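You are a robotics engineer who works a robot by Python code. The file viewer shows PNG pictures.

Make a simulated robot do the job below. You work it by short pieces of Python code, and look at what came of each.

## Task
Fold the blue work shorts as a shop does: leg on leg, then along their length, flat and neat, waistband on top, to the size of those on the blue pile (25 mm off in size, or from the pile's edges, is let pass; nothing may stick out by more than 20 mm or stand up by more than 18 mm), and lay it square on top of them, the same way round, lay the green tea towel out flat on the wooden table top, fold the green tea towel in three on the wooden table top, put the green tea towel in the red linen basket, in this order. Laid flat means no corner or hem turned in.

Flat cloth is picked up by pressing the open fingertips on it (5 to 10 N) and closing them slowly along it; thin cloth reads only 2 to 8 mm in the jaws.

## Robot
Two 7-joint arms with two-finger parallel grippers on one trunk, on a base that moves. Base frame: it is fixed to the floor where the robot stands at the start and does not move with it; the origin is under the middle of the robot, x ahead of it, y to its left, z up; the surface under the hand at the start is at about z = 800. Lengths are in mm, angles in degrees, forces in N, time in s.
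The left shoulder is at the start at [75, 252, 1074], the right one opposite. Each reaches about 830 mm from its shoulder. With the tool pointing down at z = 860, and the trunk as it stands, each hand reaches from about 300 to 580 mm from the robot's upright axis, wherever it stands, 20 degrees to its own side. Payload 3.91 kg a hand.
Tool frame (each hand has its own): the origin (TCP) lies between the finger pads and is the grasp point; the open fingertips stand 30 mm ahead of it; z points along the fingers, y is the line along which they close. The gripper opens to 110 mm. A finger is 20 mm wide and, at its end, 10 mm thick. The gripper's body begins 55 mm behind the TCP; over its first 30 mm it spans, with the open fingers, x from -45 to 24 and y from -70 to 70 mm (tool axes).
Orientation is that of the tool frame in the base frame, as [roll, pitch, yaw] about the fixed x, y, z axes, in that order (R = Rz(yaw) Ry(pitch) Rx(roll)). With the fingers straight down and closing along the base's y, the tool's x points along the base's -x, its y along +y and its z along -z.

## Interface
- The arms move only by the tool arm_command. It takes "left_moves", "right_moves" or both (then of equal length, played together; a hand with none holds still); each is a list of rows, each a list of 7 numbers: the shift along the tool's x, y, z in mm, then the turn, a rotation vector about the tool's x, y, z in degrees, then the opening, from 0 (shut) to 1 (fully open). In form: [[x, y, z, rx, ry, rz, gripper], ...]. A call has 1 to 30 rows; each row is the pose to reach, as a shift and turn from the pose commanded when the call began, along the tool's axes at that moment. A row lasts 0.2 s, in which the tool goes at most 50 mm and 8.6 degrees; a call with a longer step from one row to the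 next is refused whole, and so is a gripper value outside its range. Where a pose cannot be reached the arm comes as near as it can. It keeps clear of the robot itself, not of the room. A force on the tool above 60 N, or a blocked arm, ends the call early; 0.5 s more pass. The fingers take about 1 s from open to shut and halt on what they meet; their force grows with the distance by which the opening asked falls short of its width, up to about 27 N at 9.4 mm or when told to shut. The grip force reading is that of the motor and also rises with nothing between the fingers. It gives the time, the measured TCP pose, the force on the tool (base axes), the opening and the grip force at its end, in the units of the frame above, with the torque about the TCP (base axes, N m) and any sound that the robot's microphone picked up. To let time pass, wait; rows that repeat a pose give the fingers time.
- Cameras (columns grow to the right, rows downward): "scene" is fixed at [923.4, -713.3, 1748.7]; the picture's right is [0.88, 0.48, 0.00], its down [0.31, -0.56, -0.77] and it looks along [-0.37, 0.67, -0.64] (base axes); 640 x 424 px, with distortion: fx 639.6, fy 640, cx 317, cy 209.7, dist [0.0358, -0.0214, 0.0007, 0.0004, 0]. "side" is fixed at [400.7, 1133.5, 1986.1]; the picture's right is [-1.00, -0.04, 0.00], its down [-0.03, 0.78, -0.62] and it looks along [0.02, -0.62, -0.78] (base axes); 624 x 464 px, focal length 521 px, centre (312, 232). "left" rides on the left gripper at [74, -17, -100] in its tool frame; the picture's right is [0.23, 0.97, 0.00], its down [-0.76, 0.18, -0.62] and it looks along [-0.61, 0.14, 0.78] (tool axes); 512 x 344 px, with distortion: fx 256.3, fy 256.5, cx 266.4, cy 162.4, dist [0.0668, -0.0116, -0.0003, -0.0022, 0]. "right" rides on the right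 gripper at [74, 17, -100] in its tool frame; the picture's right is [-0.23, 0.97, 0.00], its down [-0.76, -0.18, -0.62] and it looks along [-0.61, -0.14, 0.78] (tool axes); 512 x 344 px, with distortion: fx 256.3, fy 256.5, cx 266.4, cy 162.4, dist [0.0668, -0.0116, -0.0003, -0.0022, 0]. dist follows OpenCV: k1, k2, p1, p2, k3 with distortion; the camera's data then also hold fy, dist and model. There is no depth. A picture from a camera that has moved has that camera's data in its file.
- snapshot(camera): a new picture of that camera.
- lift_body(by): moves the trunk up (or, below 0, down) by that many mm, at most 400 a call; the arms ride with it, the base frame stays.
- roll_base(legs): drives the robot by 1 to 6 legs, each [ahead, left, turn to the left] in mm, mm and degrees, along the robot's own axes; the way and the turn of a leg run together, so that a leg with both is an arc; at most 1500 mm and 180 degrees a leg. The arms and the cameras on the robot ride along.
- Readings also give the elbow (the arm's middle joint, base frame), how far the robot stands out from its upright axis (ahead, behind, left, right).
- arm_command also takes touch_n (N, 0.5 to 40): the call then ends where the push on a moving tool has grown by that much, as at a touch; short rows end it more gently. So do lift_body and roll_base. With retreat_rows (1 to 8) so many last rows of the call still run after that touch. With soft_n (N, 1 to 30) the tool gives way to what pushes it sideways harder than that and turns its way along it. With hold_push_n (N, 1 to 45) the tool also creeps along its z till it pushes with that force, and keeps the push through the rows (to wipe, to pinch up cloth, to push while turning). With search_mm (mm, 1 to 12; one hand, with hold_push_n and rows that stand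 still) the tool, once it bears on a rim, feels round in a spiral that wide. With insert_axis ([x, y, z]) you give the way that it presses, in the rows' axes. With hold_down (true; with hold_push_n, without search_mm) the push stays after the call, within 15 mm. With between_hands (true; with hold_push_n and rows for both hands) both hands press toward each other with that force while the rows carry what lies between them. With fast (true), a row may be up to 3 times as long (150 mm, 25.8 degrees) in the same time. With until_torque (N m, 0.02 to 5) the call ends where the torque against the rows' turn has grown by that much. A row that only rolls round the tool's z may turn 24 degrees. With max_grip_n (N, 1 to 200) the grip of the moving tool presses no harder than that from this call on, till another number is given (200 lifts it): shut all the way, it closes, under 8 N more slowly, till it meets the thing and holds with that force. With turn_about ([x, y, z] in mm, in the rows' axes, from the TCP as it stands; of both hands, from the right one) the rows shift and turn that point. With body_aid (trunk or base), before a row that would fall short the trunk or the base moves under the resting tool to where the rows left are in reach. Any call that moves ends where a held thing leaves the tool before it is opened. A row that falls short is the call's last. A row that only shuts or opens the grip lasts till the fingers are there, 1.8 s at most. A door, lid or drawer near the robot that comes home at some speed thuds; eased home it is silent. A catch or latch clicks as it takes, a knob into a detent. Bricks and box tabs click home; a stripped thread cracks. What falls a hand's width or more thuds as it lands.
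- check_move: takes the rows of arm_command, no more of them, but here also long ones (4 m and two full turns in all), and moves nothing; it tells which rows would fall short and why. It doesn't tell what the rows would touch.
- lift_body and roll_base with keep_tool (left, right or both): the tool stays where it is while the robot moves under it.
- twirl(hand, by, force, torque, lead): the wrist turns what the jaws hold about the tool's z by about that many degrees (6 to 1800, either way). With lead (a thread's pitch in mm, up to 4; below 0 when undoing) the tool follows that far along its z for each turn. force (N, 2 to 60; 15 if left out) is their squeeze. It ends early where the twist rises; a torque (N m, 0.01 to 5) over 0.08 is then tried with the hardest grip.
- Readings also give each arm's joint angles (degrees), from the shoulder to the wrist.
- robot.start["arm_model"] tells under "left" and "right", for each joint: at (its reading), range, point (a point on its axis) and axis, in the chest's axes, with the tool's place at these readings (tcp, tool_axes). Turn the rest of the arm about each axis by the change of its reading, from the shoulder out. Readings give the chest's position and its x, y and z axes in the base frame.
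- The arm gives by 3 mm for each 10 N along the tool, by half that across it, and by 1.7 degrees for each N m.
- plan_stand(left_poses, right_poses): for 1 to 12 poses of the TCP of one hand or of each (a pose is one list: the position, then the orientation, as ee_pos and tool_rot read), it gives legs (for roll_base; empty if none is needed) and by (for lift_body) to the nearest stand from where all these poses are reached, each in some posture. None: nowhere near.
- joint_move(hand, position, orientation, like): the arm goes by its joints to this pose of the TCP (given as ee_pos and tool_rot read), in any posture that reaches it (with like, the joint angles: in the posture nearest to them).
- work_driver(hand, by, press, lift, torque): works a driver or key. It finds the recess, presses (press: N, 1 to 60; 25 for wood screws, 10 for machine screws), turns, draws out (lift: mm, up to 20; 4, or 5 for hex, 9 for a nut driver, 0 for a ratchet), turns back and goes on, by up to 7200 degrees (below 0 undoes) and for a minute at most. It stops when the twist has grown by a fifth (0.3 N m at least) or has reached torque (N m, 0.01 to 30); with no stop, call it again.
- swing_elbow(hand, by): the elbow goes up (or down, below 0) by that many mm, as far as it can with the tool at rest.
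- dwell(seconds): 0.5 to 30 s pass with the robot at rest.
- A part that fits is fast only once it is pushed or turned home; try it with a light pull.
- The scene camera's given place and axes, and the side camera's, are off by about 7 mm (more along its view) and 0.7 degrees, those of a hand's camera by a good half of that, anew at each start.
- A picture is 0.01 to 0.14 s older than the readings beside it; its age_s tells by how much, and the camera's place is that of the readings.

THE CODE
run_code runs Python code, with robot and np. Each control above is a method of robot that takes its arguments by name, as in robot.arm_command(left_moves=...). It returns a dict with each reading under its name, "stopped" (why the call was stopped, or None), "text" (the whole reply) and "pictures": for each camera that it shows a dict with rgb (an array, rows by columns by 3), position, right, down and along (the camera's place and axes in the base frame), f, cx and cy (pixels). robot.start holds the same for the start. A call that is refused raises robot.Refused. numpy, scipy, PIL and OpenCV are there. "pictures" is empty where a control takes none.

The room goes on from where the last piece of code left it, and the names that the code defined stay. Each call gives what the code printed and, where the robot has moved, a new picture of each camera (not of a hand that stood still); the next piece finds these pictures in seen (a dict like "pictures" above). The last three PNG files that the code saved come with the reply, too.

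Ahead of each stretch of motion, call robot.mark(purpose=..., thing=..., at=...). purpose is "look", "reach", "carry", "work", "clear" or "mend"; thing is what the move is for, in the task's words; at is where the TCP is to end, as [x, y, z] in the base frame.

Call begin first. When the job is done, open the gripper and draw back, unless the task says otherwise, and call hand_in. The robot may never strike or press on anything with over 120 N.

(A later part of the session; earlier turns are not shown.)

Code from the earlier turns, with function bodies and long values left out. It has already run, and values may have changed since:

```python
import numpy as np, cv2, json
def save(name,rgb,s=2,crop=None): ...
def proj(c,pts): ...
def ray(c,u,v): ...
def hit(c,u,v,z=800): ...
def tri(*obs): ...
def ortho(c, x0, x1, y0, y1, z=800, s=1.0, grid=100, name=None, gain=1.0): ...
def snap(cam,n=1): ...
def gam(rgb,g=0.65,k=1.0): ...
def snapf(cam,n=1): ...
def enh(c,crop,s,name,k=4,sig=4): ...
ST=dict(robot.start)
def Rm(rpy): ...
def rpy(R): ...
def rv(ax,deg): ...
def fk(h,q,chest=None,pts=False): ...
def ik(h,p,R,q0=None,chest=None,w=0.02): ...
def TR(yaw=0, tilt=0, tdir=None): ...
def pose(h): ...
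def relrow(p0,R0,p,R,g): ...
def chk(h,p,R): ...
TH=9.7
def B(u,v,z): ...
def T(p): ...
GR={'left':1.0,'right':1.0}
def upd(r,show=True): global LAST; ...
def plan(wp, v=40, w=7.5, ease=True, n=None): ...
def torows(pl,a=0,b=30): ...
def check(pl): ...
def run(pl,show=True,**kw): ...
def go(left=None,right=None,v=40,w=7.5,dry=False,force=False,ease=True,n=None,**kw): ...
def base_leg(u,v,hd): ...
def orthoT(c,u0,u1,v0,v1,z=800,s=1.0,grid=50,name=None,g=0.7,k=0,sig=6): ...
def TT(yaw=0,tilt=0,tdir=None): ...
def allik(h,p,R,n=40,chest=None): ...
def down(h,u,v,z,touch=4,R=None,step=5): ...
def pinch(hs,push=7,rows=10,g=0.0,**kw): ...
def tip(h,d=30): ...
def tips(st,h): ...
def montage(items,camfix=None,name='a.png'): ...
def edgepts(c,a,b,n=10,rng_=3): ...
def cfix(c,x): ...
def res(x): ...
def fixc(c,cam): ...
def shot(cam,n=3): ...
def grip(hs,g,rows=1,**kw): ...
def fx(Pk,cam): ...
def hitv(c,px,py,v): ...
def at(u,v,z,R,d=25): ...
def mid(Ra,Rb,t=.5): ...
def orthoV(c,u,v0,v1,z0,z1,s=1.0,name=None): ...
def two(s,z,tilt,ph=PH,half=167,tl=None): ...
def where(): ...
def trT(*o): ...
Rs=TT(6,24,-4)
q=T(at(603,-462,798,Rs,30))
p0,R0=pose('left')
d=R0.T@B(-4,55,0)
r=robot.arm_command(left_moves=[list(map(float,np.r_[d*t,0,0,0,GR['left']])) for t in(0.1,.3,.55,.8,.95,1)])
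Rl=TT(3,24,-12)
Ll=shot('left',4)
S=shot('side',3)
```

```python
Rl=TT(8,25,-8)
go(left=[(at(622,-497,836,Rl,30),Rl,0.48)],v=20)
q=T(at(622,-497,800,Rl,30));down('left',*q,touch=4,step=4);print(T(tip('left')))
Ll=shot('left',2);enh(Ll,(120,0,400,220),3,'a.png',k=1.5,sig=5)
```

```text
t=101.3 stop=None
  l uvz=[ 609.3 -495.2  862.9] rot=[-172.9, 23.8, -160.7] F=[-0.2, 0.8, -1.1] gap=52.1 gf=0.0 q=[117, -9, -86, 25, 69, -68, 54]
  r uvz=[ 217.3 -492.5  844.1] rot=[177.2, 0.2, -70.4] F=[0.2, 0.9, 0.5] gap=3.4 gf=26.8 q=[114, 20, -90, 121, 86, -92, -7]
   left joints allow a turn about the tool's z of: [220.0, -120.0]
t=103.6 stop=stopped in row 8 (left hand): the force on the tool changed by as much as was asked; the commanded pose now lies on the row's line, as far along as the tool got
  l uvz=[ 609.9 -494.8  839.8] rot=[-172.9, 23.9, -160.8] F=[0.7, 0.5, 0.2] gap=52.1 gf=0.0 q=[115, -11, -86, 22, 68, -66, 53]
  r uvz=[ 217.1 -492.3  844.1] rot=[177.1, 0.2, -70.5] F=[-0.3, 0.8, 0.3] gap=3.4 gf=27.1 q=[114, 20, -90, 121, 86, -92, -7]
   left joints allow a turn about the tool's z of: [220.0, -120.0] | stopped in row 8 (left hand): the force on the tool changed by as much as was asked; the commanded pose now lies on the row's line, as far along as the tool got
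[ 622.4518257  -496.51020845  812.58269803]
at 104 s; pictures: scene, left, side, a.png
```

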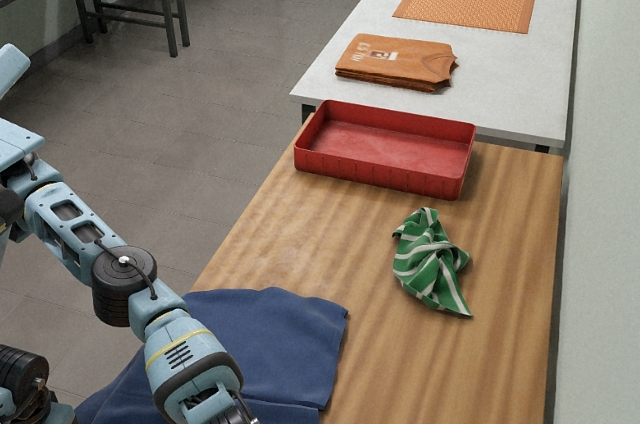

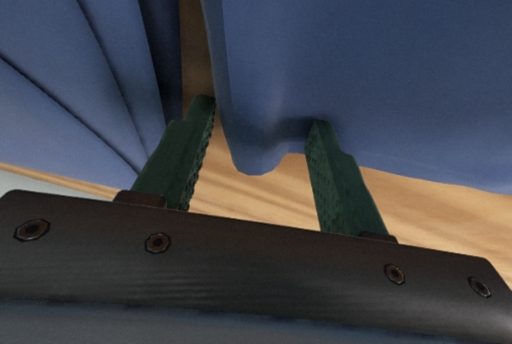

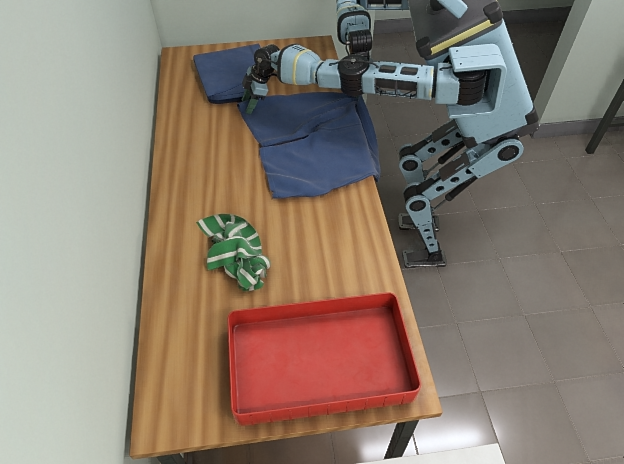

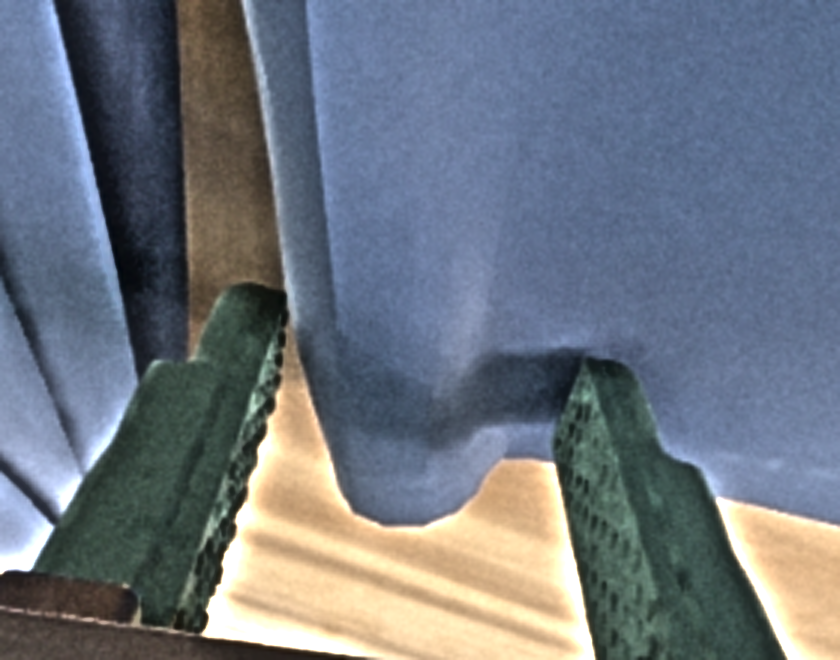

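```python
robot.mark(purpose='work',thing='blue work shorts',at=ST['left_ee_pos'])
pinch('left',3,rows=5)
def robT():
    x,y,h=ST['robot x, y, heading'];return np.array([x,y,0.]),rv([0,0,1],h)
def as_now(p,R,stand):
    # the pose that, from the present stand, is the same for the arm as (p,R) from that stand
    o,Ro=robT();o2=B(stand[0],stand[1],0);R2=rv([0,0,1],TH+stand[2]);M=Ro@R2.T
    return o+M@(p-o2),M@R
def ridden(p,R,stand):
    o,Ro=robT();o2=B(stand[0],stand[1],0);R2=rv([0,0,1],TH+stand[2]);M=R2@Ro.T
    return o2+M@(p-o),M@R
def qtrace(pl,step=3):
    for h in pl:
        q=np.array(ST[h+'_joint angles'])
        for i,(p,R,g) in enumerate(pl[h]):
            q,e,a=ik(h,p,R,q)
            if i%step==0 or i==len(pl[h])-1: print(h[0],i,q.round(0),round(e,1),round(a,1),'elb',T(fk(h,q,None,True)[2][3]).round(0))
Cr=np.array([415.,-303.]);aa=np.array([.993,.12]);nn=np.array([-.12,.993])
def arc(al,lat,hz,R): 
    c=Cr+aa*al+nn*lat;return (at(c[0],c[1],812+hz,R),R,None)
L1=[arc(178,-195,85,TT(6,25,-5)),arc(170,-125,168,TT(0,22,-5))]
R1=[arc(-221,-150,62,TT(130,-3,0)),arc(-222,-100,115,TT(180,-3,0))]
stand2=(-135,-240,0)
for nm,w in(('l',L1),('r',R1)):
    p,R=ridden(w[-1][0],w[-1][1],stand2);c=T(p+R[:,2]*25);print(nm,'after ride',c.round(0),'al,lat',((c[:2]-Cr)@aa).round(),((c[:2]-Cr)@nn).round())
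L3=[arc(158,205,95,TT(2,20,0)),arc(154,231,15,TT(0,18,0))]
R3=[arc(-224,148,62,TT(240,-5,0)),arc(-225,161,15,TT(275,-5,0))]
f=lambda w:[(*as_now(p,R,stand2),None) for p,R,g in w]
pl=go(left=L1+f(L3),right=R1+f(R3),dry=True,w=8);qtrace(pl,4)
```

```text
t=109.8 stop=None
  l uvz=[ 611.5 -495.4  837.5] rot=[-172.5, 24.2, -160.4] F=[-0.4, 0.3, 3.9] gap=3.7 gf=27.0 q=[115, -12, -85, 20, 68, -65, 52]
  r uvz=[ 217.2 -492.2  844.2] rot=[177.2, 0.2, -70.4] F=[0.3, 0.6, 0.2] gap=3.4 gf=27.0 q=[114, 20, -90, 121, 86, -92, -7]
   left joints allow a turn about the tool's z of: [220.0, -120.0]
l after ride [ 588. -139.  980.] al,lat 191.0 142.0
r after ride [ 203. -217.  927.] al,lat -200.0 111.0
rows 23 CHECK: every row is in reach
l 0 [115. -10. -86.  23.  67. -66.  53.] 0.0 0.0 elb [ 282. -302. 1039.]
l 4 [122.  -1. -85.  39.  69. -76.  56.] 0.0 0.0 elb [ 300. -254. 1078.]
l 8 [128.   6. -82.  49.  73. -84.  52.] 0.0 0.0 elb [ 306. -208. 1111.]
l 12 [127.  16. -82.  61.  74. -87.  51.] 0.0 0.0 elb [ 309. -154. 1109.]
l 16 [122.  25. -83.  74.  73. -84.  51.] 0.0 0.0 elb [ 303.  -99. 1080.]
l 20 [117.  29. -85.  77.  71. -79.  49.] 0.0 0.0 elb [ 297.  -77. 1048.]
l 22 [115.  30. -86.  76.  71. -77.  48.] 0.0 0.0 elb [ 296.  -75. 1038.]
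r 0 [115.  20. -89. 121.  86. -92. -10.] 0.0 0.0 elb [ 211. -799. 1033.]
r 4 [119.  17. -84. 120.  94. -95. -37.] 0.0 0.0 elb [ 219. -784. 1061.]
r 8 [122.  11. -79. 116.  98. -99. -66.] 0.0 0.0 elb [ 230. -749. 1081.]
r 12 [ 121.    6.  -78.  114.   98. -100.  -95.] 0.0 0.0 elb [ 236. -720. 1074.]
r 16 [ 116.    2.  -82.  113.   93.  -97. -124.] 0.0 0.0 elb [ 237. -700. 1046.]
r 20 [ 113.    1.  -87.  111.   88.  -94. -156.] 0.0 0.0 elb [ 236. -689. 1024.]
r 22 [ 112.    0.  -88.  111.   87.  -93. -165.] 0.0 0.0 elb [ 235. -687. 1018.]
at 110 s; pictures: scene, left, side
```

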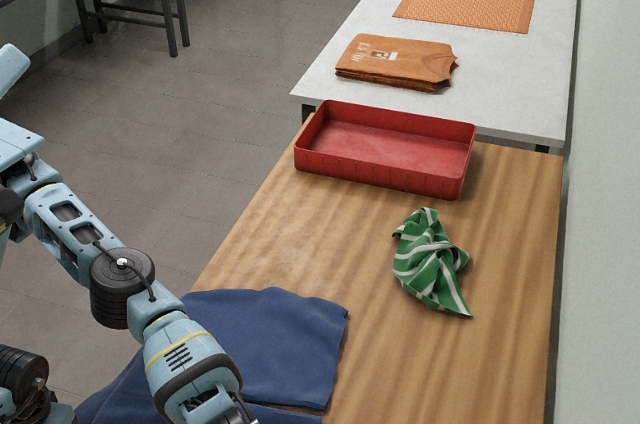

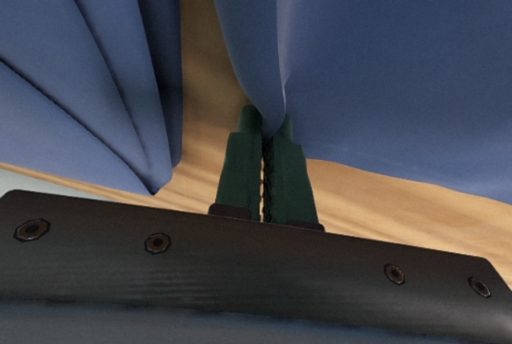

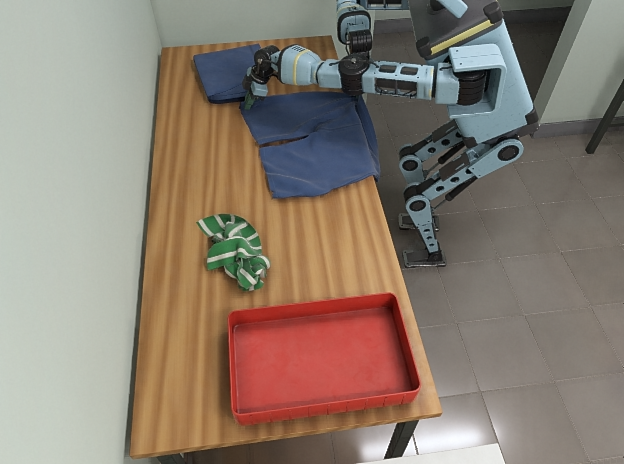

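```python
robot.mark(purpose='work',thing='blue work shorts',at=L3[-1][0].tolist())
go(left=L1,right=R1,v=25,w=7.5)
stand2=(-152,-250,0)
upd(robot.roll_base(legs=[base_leg(*stand2)]));where()
print(T(tip('left',25)),T(tip('right',25)))
S=shot('side',2);C=shot('scene',2)
save('a.png',gam(S['rgb'],.6,1.2),4.5,(215,40,440,215))
```

```text
t=112.9 stop=None
  l uvz=[ 591.  -406.1 1001.9] rot=[-178.1, 21.9, -169.9] F=[-0.6, 0.3, -1.3] gap=3.7 gf=26.4 q=[128, 10, -81, 53, 73, -87, 50]
  r uvz=[ 208.7 -428.5  952.5] rot=[179.9, 3.0, 9.5] F=[0.5, 0.2, -0.6] gap=3.4 gf=26.6 q=[123, 8, -78, 114, 99, -100, -81]
   left joints allow a turn about the tool's z of: [220.0, -120.0] | right joints allow a turn about the tool's z of: [270.0, -90.0]
t=115.3 stop=None
  l uvz=[ 550.7 -149.2 1001.7] rot=[-178.1, 21.8, -161.8] F=[-0.4, 0.9, -1.0] gap=3.7 gf=26.7 q=[128, 10, -81, 53, 73, -87, 50]
  r uvz=[ 175.4 -226.5  951.6] rot=[180.0, 3.0, 18.0] F=[0.4, 0.1, 0.1] gap=3.4 gf=26.8 q=[122, 8, -78, 114, 99, -100, -81]
robot uv [-162. -254.] hd 0.2 chest [-107. -254. 1082.] elbows [ 239.   29. 1114.] [ 243. -523. 1083.] [-335.0, 179.0]
[ 560.03028209 -148.67390384  978.500616  ] [ 174.15091504 -226.68774548  926.63426163]
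at 116 s; pictures: scene, right, left, side, a.png
```

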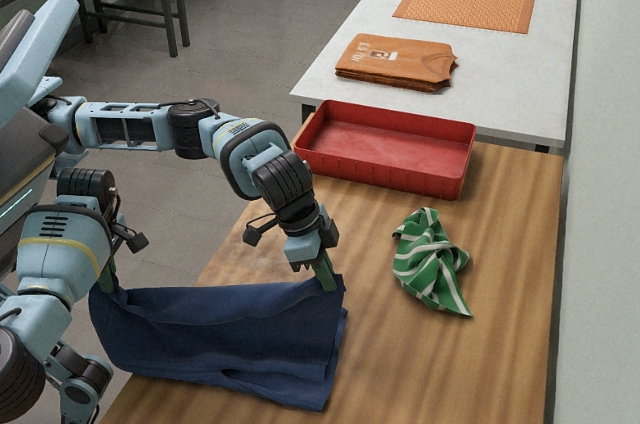

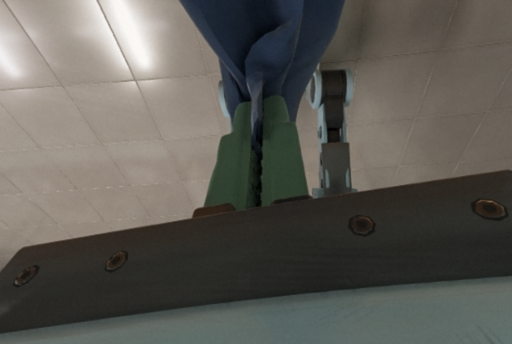

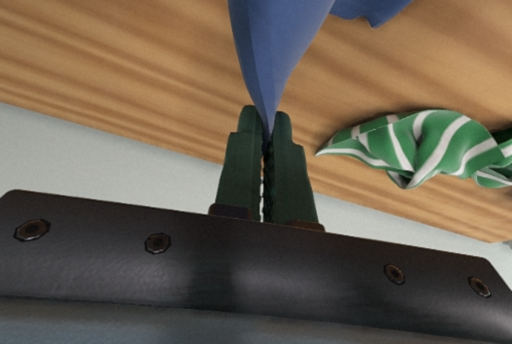

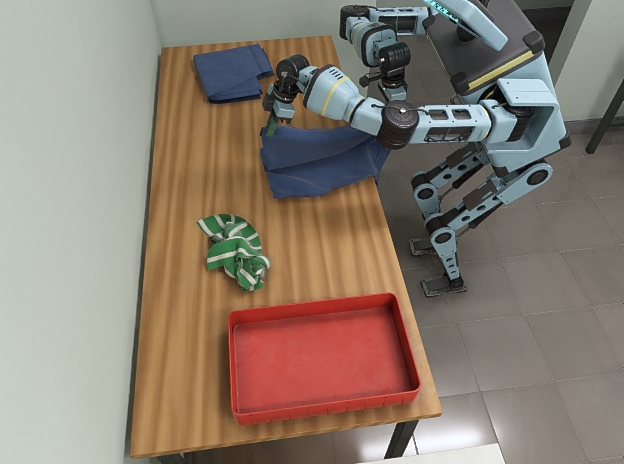

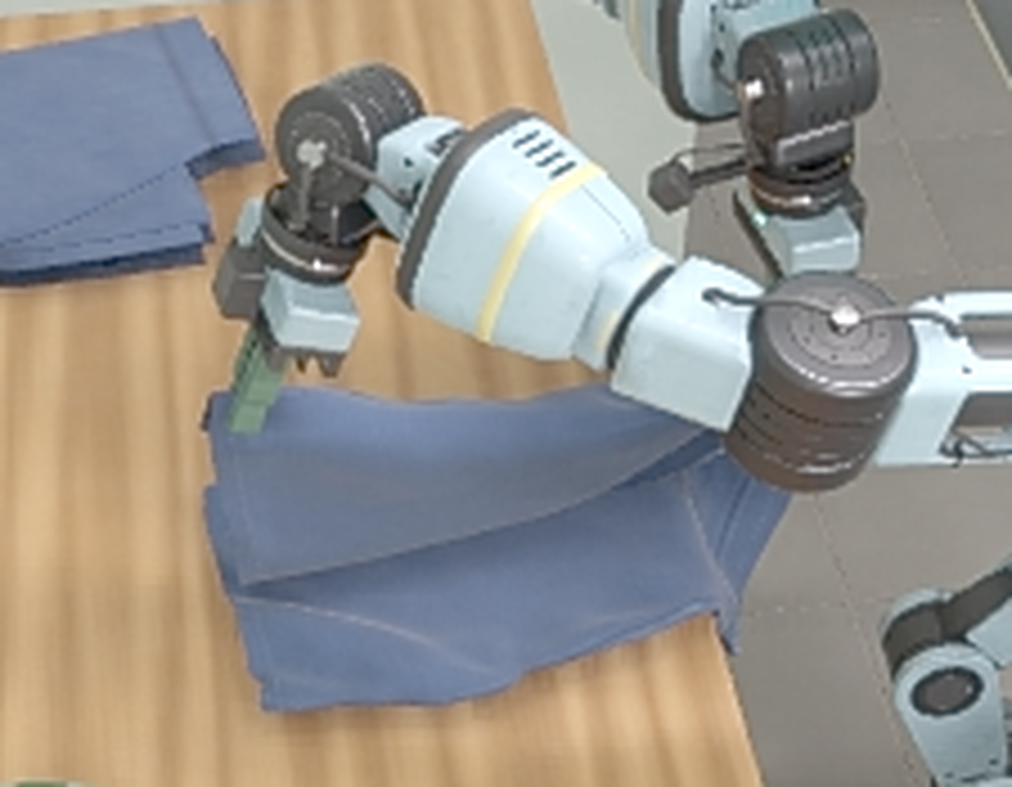

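```python
L3=[arc(160,205,100,TT(2,20,0)),arc(157,232,32,TT(0,18,0))]
R3=[arc(-224,143,70,TT(235,-5,0)),arc(-225,158,25,TT(270,-5,0))]
go(left=L3,right=R3,v=20,w=7.5)
print(T(tip('left',25)),T(tip('right',25)))
S=shot('side',3);C=shot('scene',3);Ll=shot('left',3)
orthoT(S,100,700,-450,100,z=810,s=1.6,grid=50,name='a.png',k=1)
orthoT(C,100,700,-450,100,z=810,s=1.6,grid=50,name='b.png',k=1)
```

```text
t=119.7 stop=None
  l uvz=[535.4 -54.1 867.3] rot=[179.8, 17.9, -170.2] F=[0.1, 0.5, -0.2] gap=3.7 gf=27.0 q=[116, 26, -84, 66, 72, -78, 41]
  r uvz=[ 175.  -173.   861.8] rot=[-174.9, -0.1, 99.6] F=[0.2, -0.1, 0.3] gap=3.4 gf=26.2 q=[113, 0, -86, 105, 87, -95, -165]
   left joints allow a turn about the tool's z of: [210.0, -170.0] | right joints allow a turn about the tool's z of: [340.0, 0.0]
[543.12515528 -53.98881285 843.51028484] [ 172.73853867 -172.90430892  836.89901129]
at 120 s; pictures: scene, right, left, side, a.png, b.png
```

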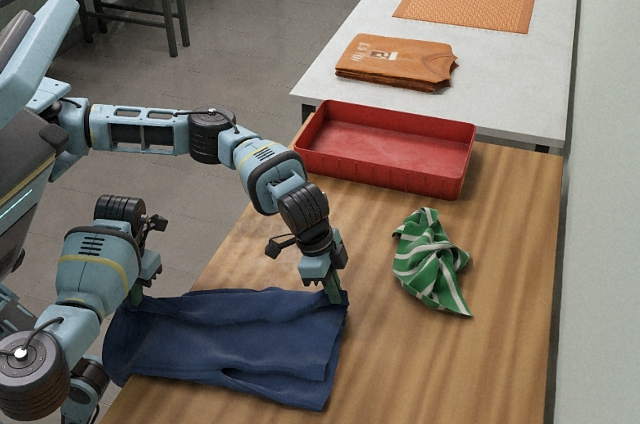

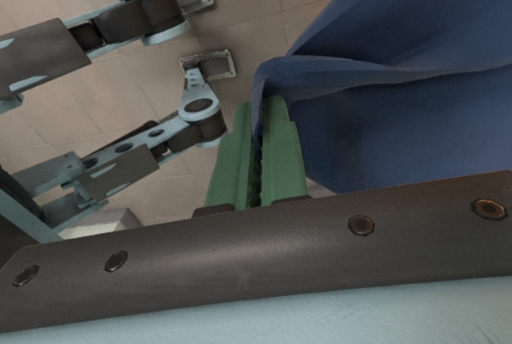

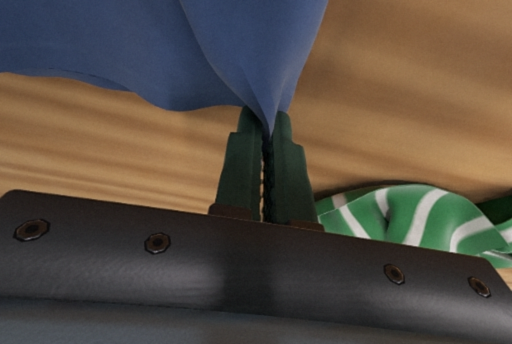

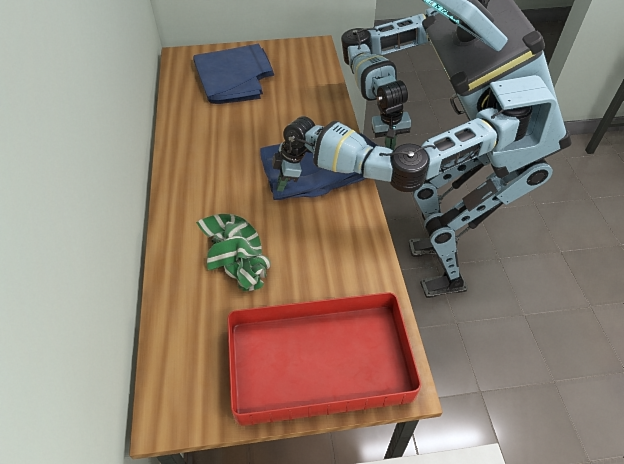

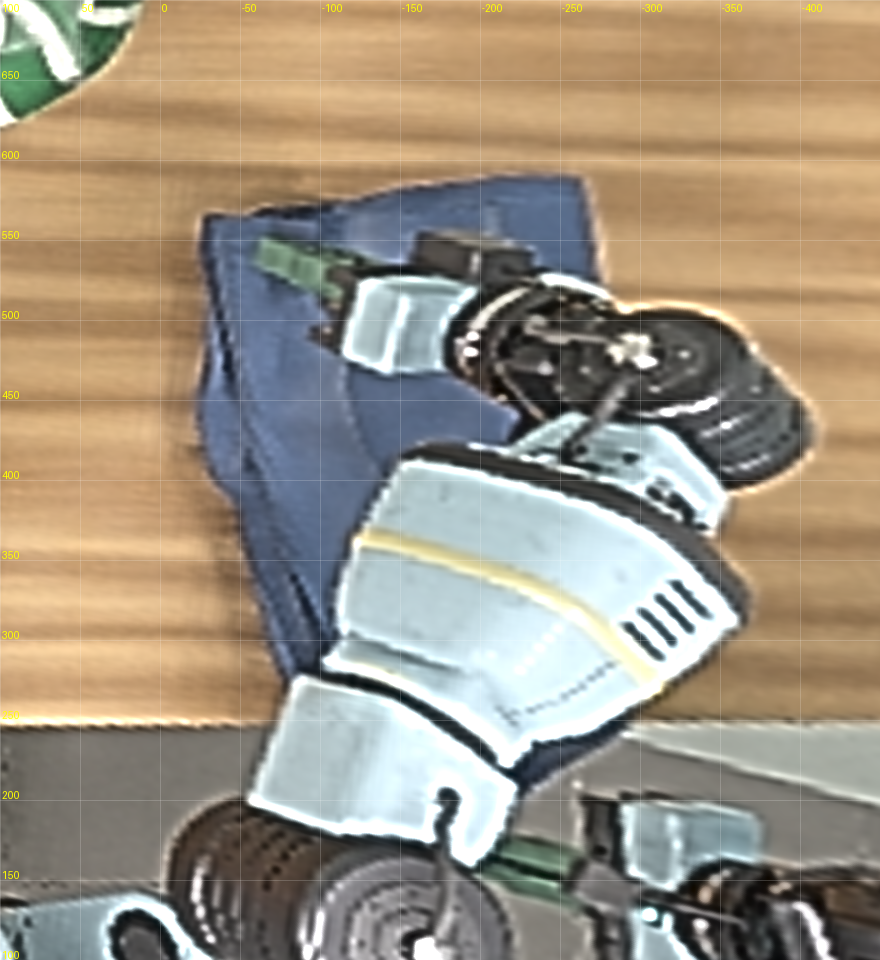

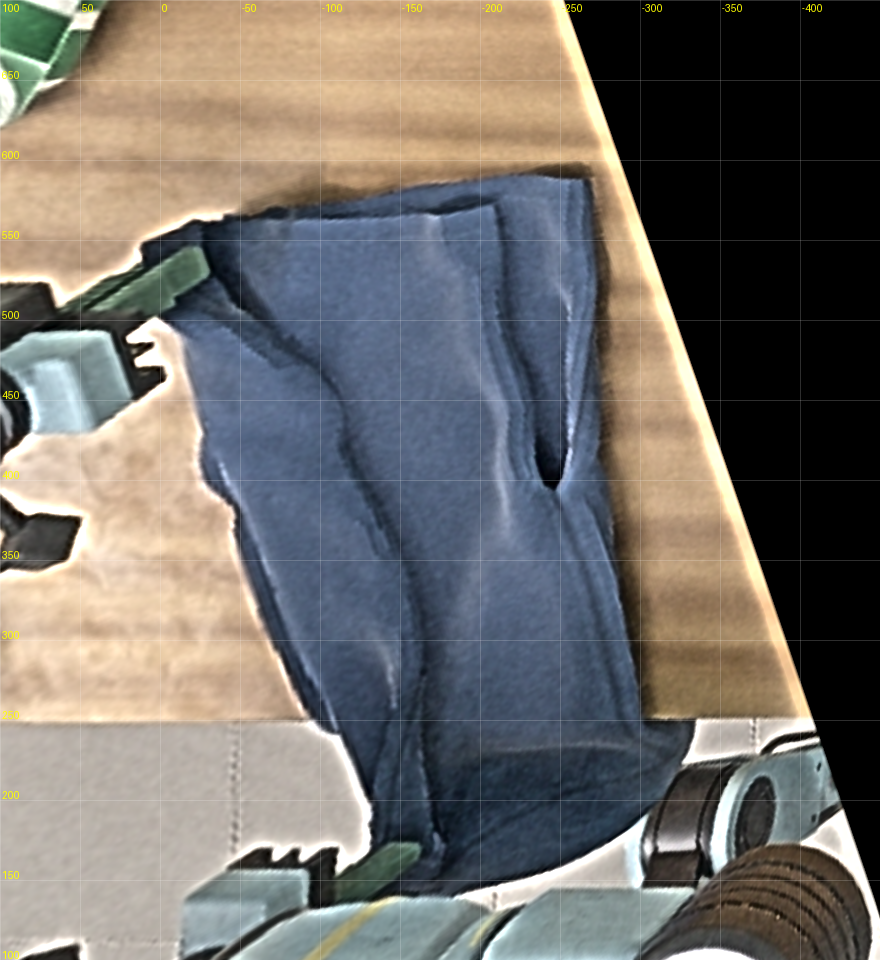

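```python
def P_(u,v,z,R,g=None,d=25): return (at(u,v,z,R,d),R,g)
Lu=[P_(555,-150,960,TT(0,30,-10)),P_(568,-285,1040,TT(2,40,-12))]
Ru=[P_(180,-255,900,TT(235,-3,0)),P_(192,-365,940,TT(190,-3,0))]
robot.mark(purpose='mend',thing='blue work shorts',at=Lu[-1][0].tolist())
go(left=Lu,right=Ru,v=22,w=7)
S=shot('side',2);C=shot('scene',2)
save('a.png',gam(S['rgb'],.6,1.2),4.5,(215,40,440,215))
save('b.png',gam(C['rgb'],.6,1.2),3.5,(60,220,380,424))
```

```text
t=123.4 stop=None
  l uvz=[ 550.4 -281.  1060.2] rot=[-168.1, 38.7, -164.0] F=[-0.5, 0.4, -2.2] gap=3.7 gf=27.3 q=[131, 1, -80, 56, 64, -74, 58]
  r uvz=[ 193.7 -364.9  965.4] rot=[-179.6, 2.8, 19.7] F=[0.5, 0.3, -0.1] gap=3.4 gf=26.5 q=[126, 34, -78, 128, 105, -98, -94]
   left joints allow a turn about the tool's z of: [230.0, -120.0] | right joints allow a turn about the tool's z of: [280.0, -80.0]
at 124 s; pictures: scene, right, left, side, a.png, b.png
```

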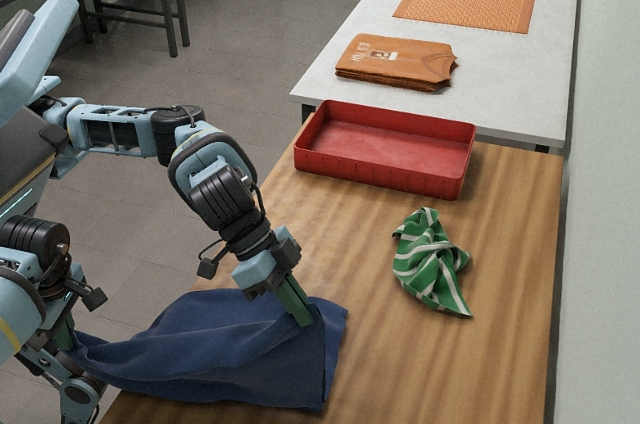

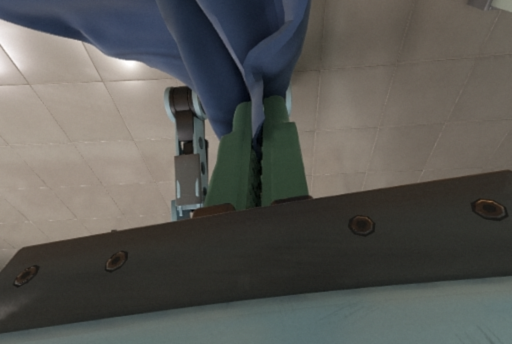

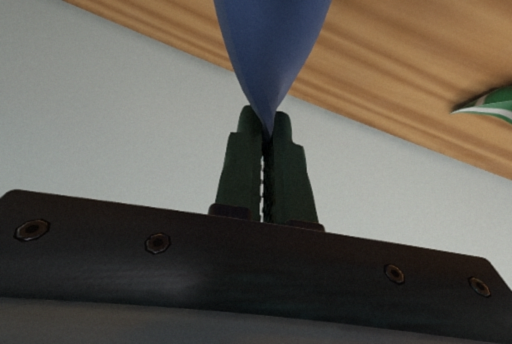

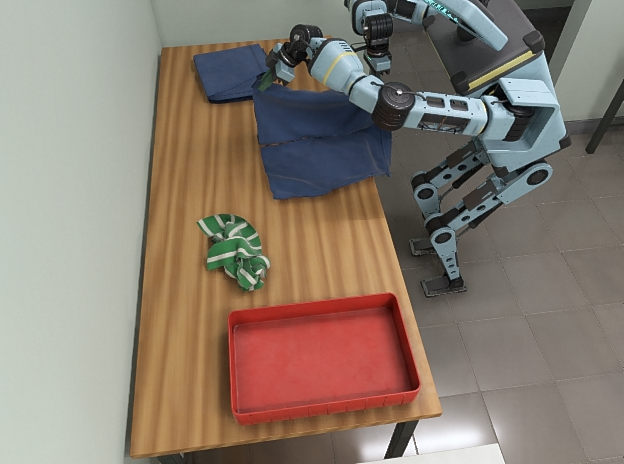

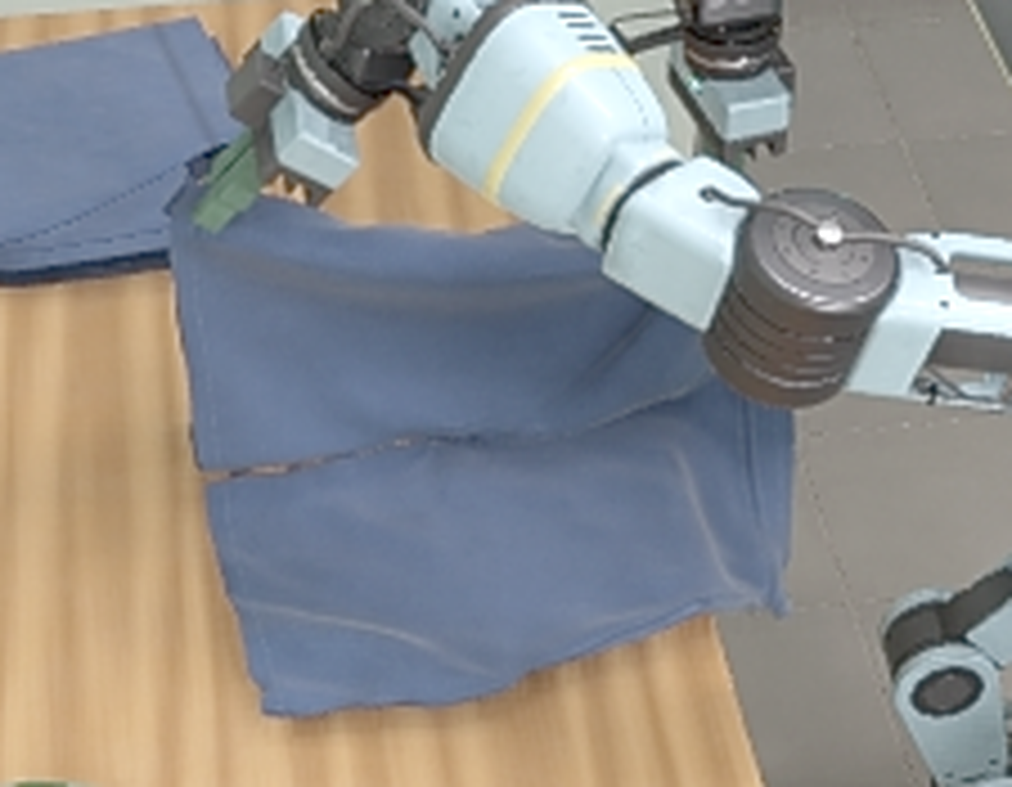

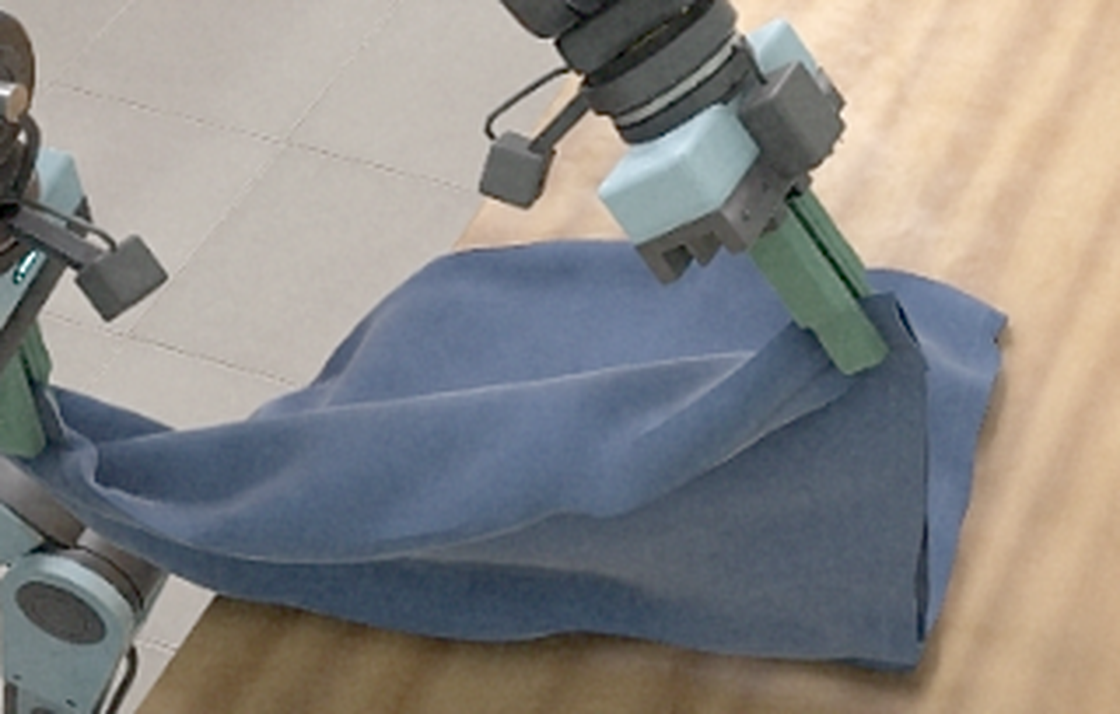

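```python
Lu=[P_(582,-280,1042,TT(4,48,-48))];Ru=[P_(168,-350,942,TT(230,-3,0))]
go(left=Lu,right=Ru,v=8,w=5,touch_n=3.5)
print(np.linalg.norm(tip('left',25)-tip('right',25)),T(tip('left',25)),T(tip('right',25)))
S=shot('side',2);C=shot('scene',2)
save('a.png',gam(S['rgb'],.6,1.2),4.5,(215,40,440,215))
save('b.png',gam(C['rgb'],.6,1.2),3.5,(40,220,380,424))
```

```text
t=126.9 stop=stopped in row 9 (left hand): the force on the tool changed by as much as was asked; the commanded pose now lies on the row's line, as far along as the tool got
  l uvz=[ 566.  -269.  1058.5] rot=[-143.1, 29.1, -157.1] F=[-2.0, -0.4, -2.9] gap=3.7 gf=26.9 q=[123, 7, -67, 54, 76, -64, 49]
  r uvz=[ 174.4 -352.3  966.8] rot=[-178.1, 1.7, 52.5] F=[2.1, 0.9, 0.4] gap=3.4 gf=26.9 q=[125, 31, -75, 130, 105, -100, -122]
   left joints allow a turn about the tool's z of: [220.0, -130.0] | right joints allow a turn about the tool's z of: [310.0, -50.0] | stopped in row 9 (left hand): the force on the tool changed by as much as was asked; the commanded pose now lies on the row's line, as far along as the tool got
423.45984357845776 [ 578.8604825  -281.39892777 1041.03144396] [ 173.32338764 -352.22218745  941.82474205]
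at 128 s; pictures: scene, right, left, side, a.png, b.png
```

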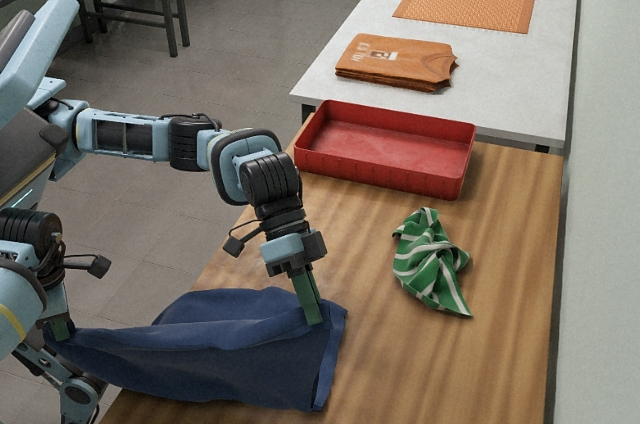

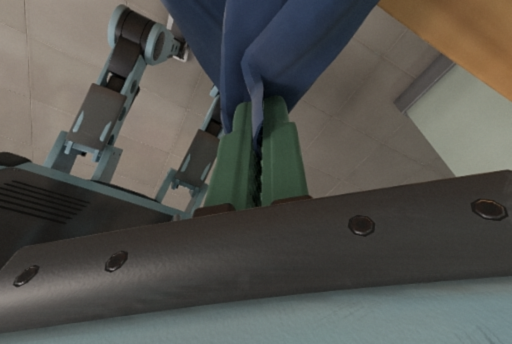

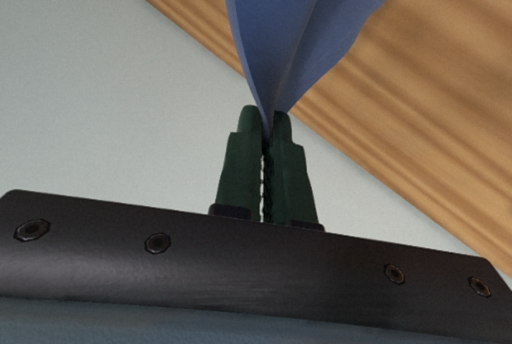

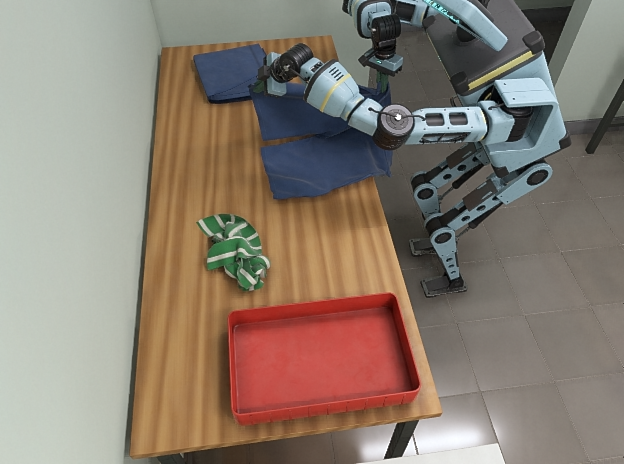

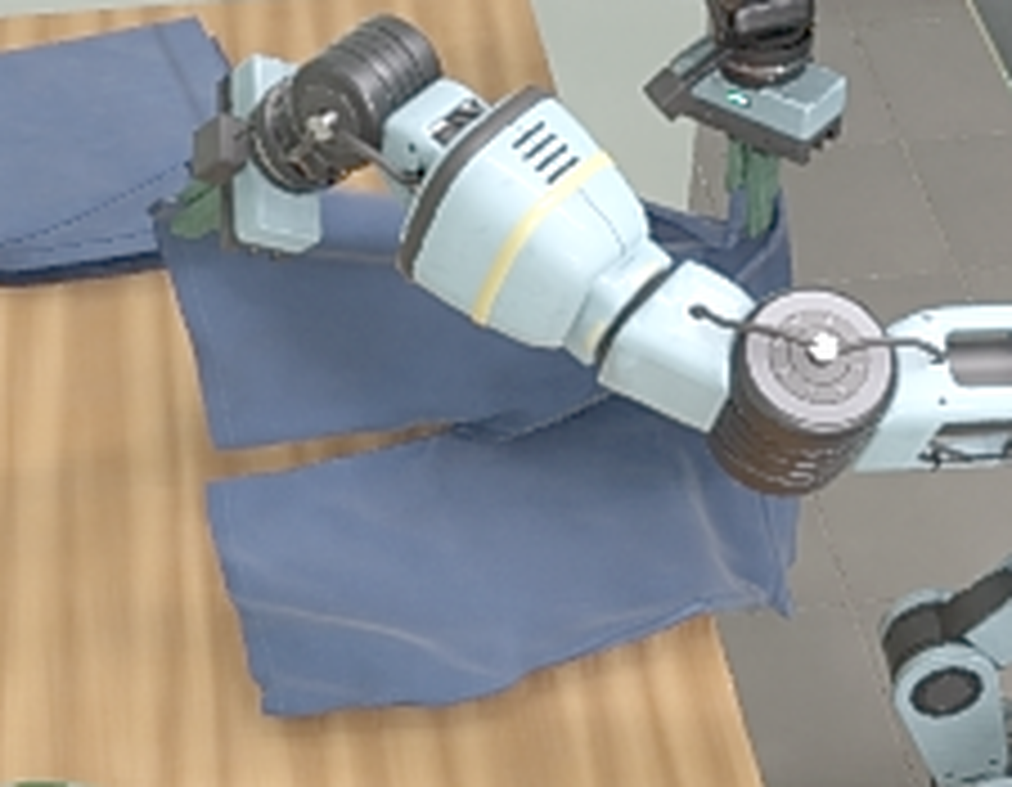

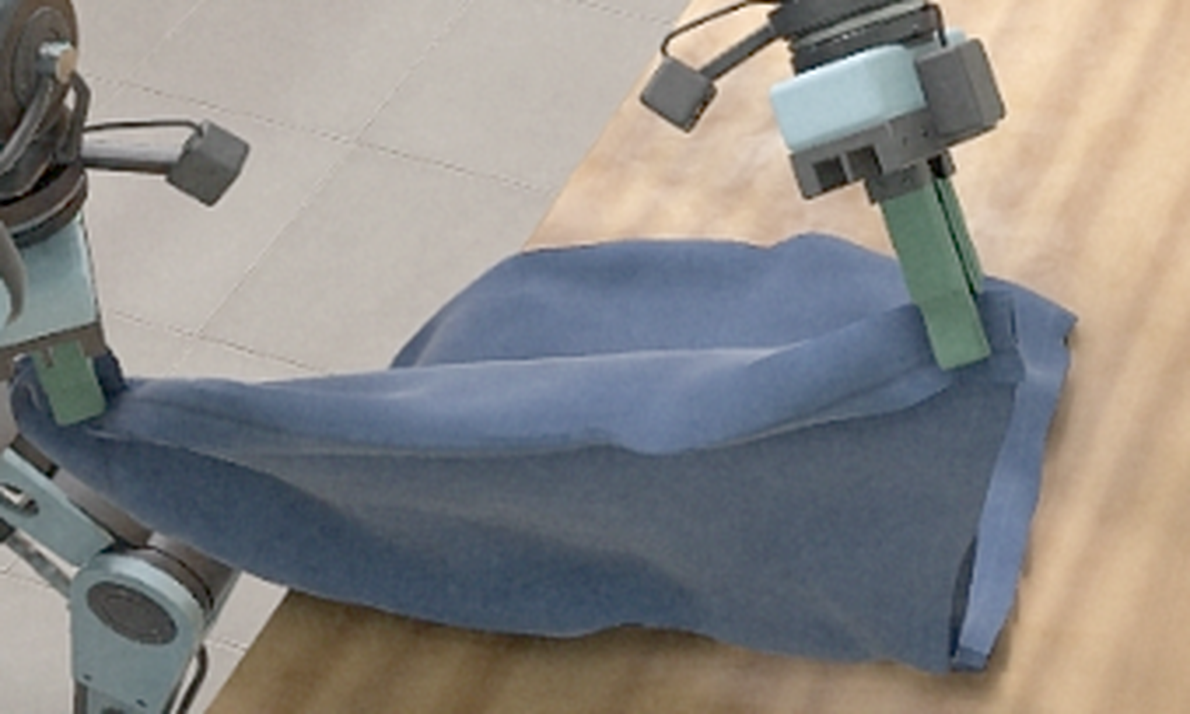

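```python
Ld=[P_(576,-255,1014,TT(4,42,-45)),P_(562,-150,918,TT(2,28,-25)),P_(549,-45,826,TT(0,18,0))]
Rd=[P_(166,-325,935,TT(240,-3,0)),P_(158,-250,880,TT(256,-4,0)),P_(157,-172,826,TT(270,-5,0))]
robot.mark(purpose='work',thing='blue work shorts',at=Ld[-1][0].tolist())
go(left=Ld,right=Rd,v=18,w=6)
S=shot('side',3);C=shot('scene',3);Ll=shot('left',3)
orthoT(S,100,700,-450,100,z=812,s=1.6,grid=50,name='a.png',k=1)
orthoT(C,100,700,-450,100,z=812,s=1.6,grid=50,name='b.png',k=1)
```

```text
t=132.6 stop=None
  l uvz=[541.6 -47.7 848.7] rot=[-179.5, 18.0, -170.1] F=[-0.2, -0.5, 0.1] gap=3.7 gf=26.7 q=[112, 25, -80, 63, 70, -77, 38]
  r uvz=[ 158.7 -172.2  850.6] rot=[-174.9, 0.0, 99.7] F=[0.3, 0.0, 0.2] gap=3.4 gf=26.5 q=[112, 0, -88, 107, 86, -93, -162]
   left joints allow a turn about the tool's z of: [210.0, -140.0] | right joints allow a turn about the tool's z of: [330.0, -10.0]
at 133 s; pictures: scene, right, left, side, a.png, b.png
```

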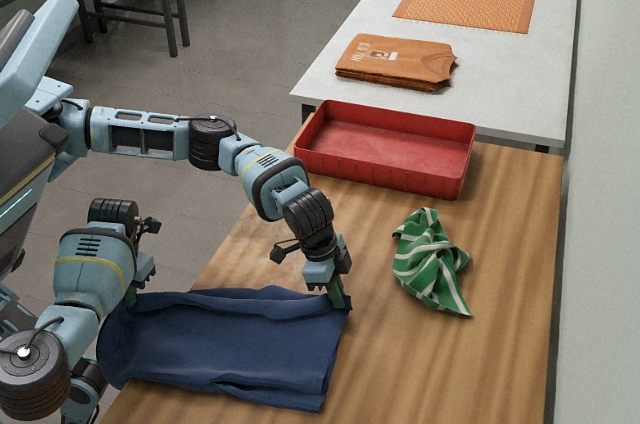

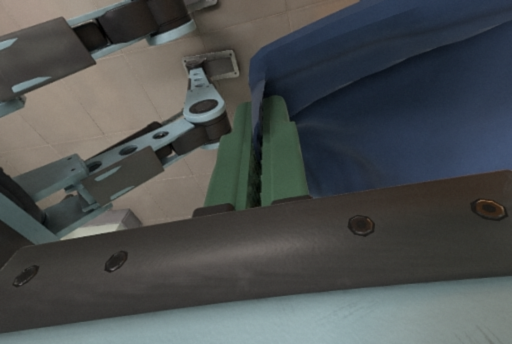

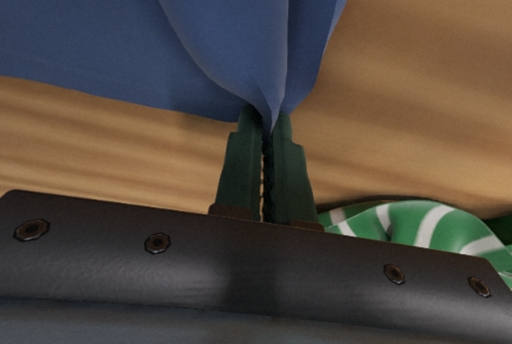

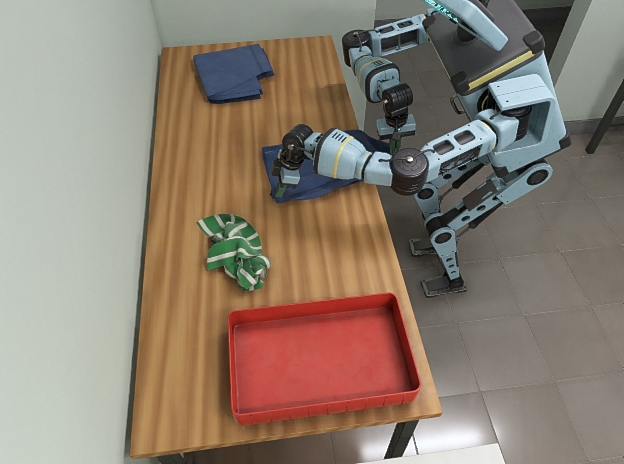

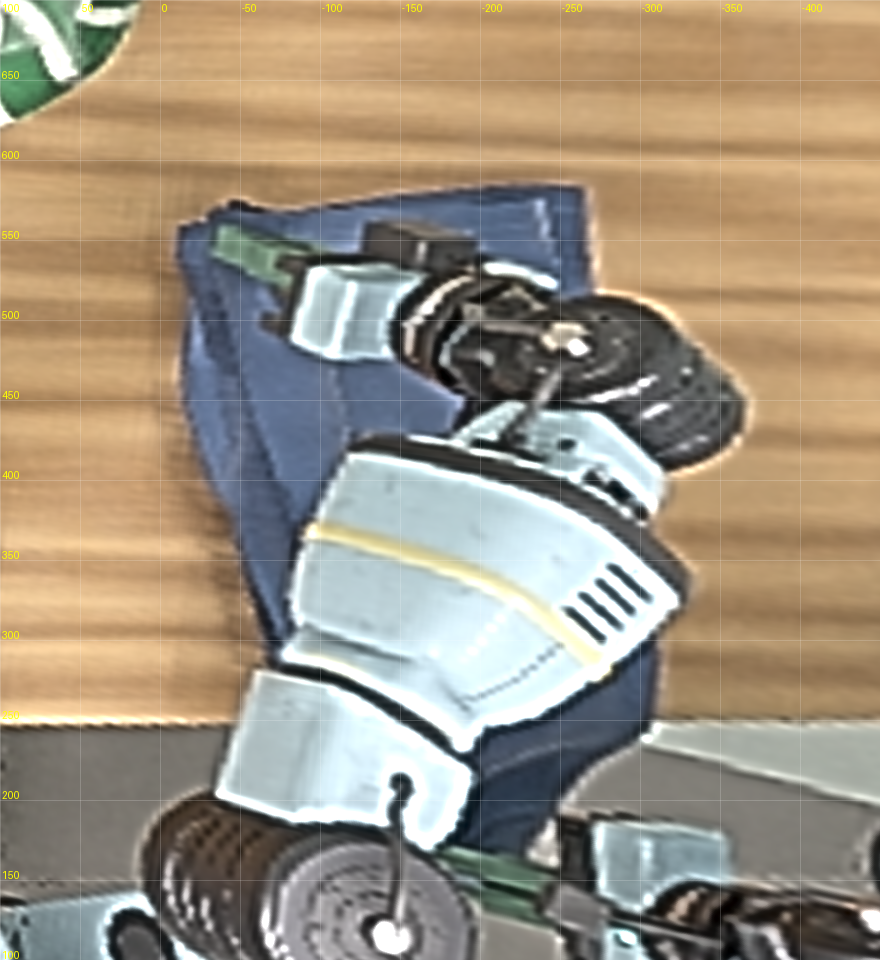

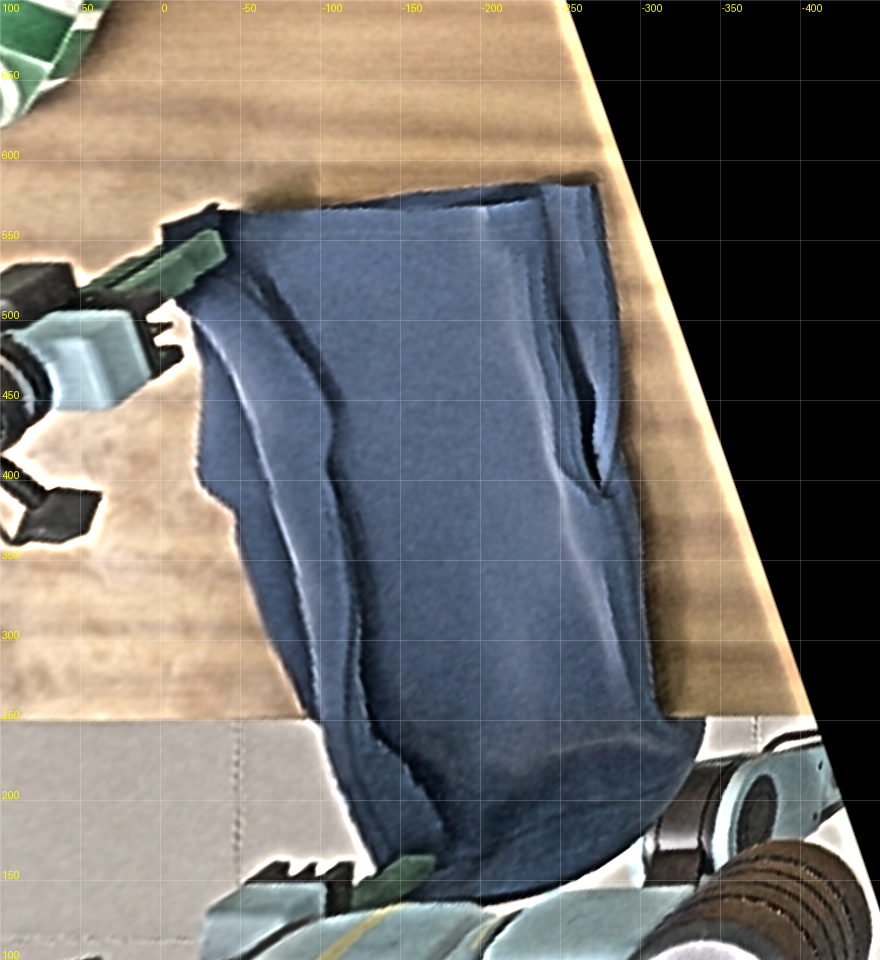

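```python
robot.mark(purpose='clear',thing='blue work shorts',at=B(480,-20,930).tolist())
grip('left',0.42,rows=3)
Rl=TT(0,5,0)
go(left=[P_(549,-42,880,TT(0,15,0),0.45),P_(430,-40,935,Rl,0.55)],v=30)
S=shot('side',3);C=shot('scene',3);Ll=shot('left',3)
orthoT(C,100,700,-450,100,z=812,s=1.6,grid=50,name='a.png',k=1)
enh(Ll,(60,0,460,230),3,'b.png',k=1.5,sig=5)
```

```text
t=138.8 stop=None
  l uvz=[541.2 -47.3 848.2] rot=[-179.5, 17.9, -170.1] F=[0.1, 0.4, -0.4] gap=46.5 gf=0.0 q=[112, 26, -80, 63, 69, -77, 38]
  r uvz=[ 158.8 -172.1  850.7] rot=[-174.9, 0.0, 99.7] F=[-0.2, -0.1, 0.2] gap=3.4 gf=26.8 q=[112, 0, -88, 107, 86, -93, -162]
   left joints allow a turn about the tool's z of: [210.0, -140.0]
t=141.1 stop=None
  l uvz=[427.7 -39.6 960.7] rot=[-180.0, 5.2, -170.1] F=[0.3, 0.4, -0.4] gap=58.9 gf=0.0 q=[121, 36, -76, 86, 85, -100, 49]
  r uvz=[ 158.8 -172.1  850.7] rot=[-174.9, 0.0, 99.7] F=[0.2, 0.1, 0.1] gap=3.4 gf=27.2 q=[112, 0, -88, 107, 86, -93, -162]
   left joints allow a turn about the tool's z of: [220.0, -120.0]
at 141 s; pictures: scene, left, side, a.png, b.png
```

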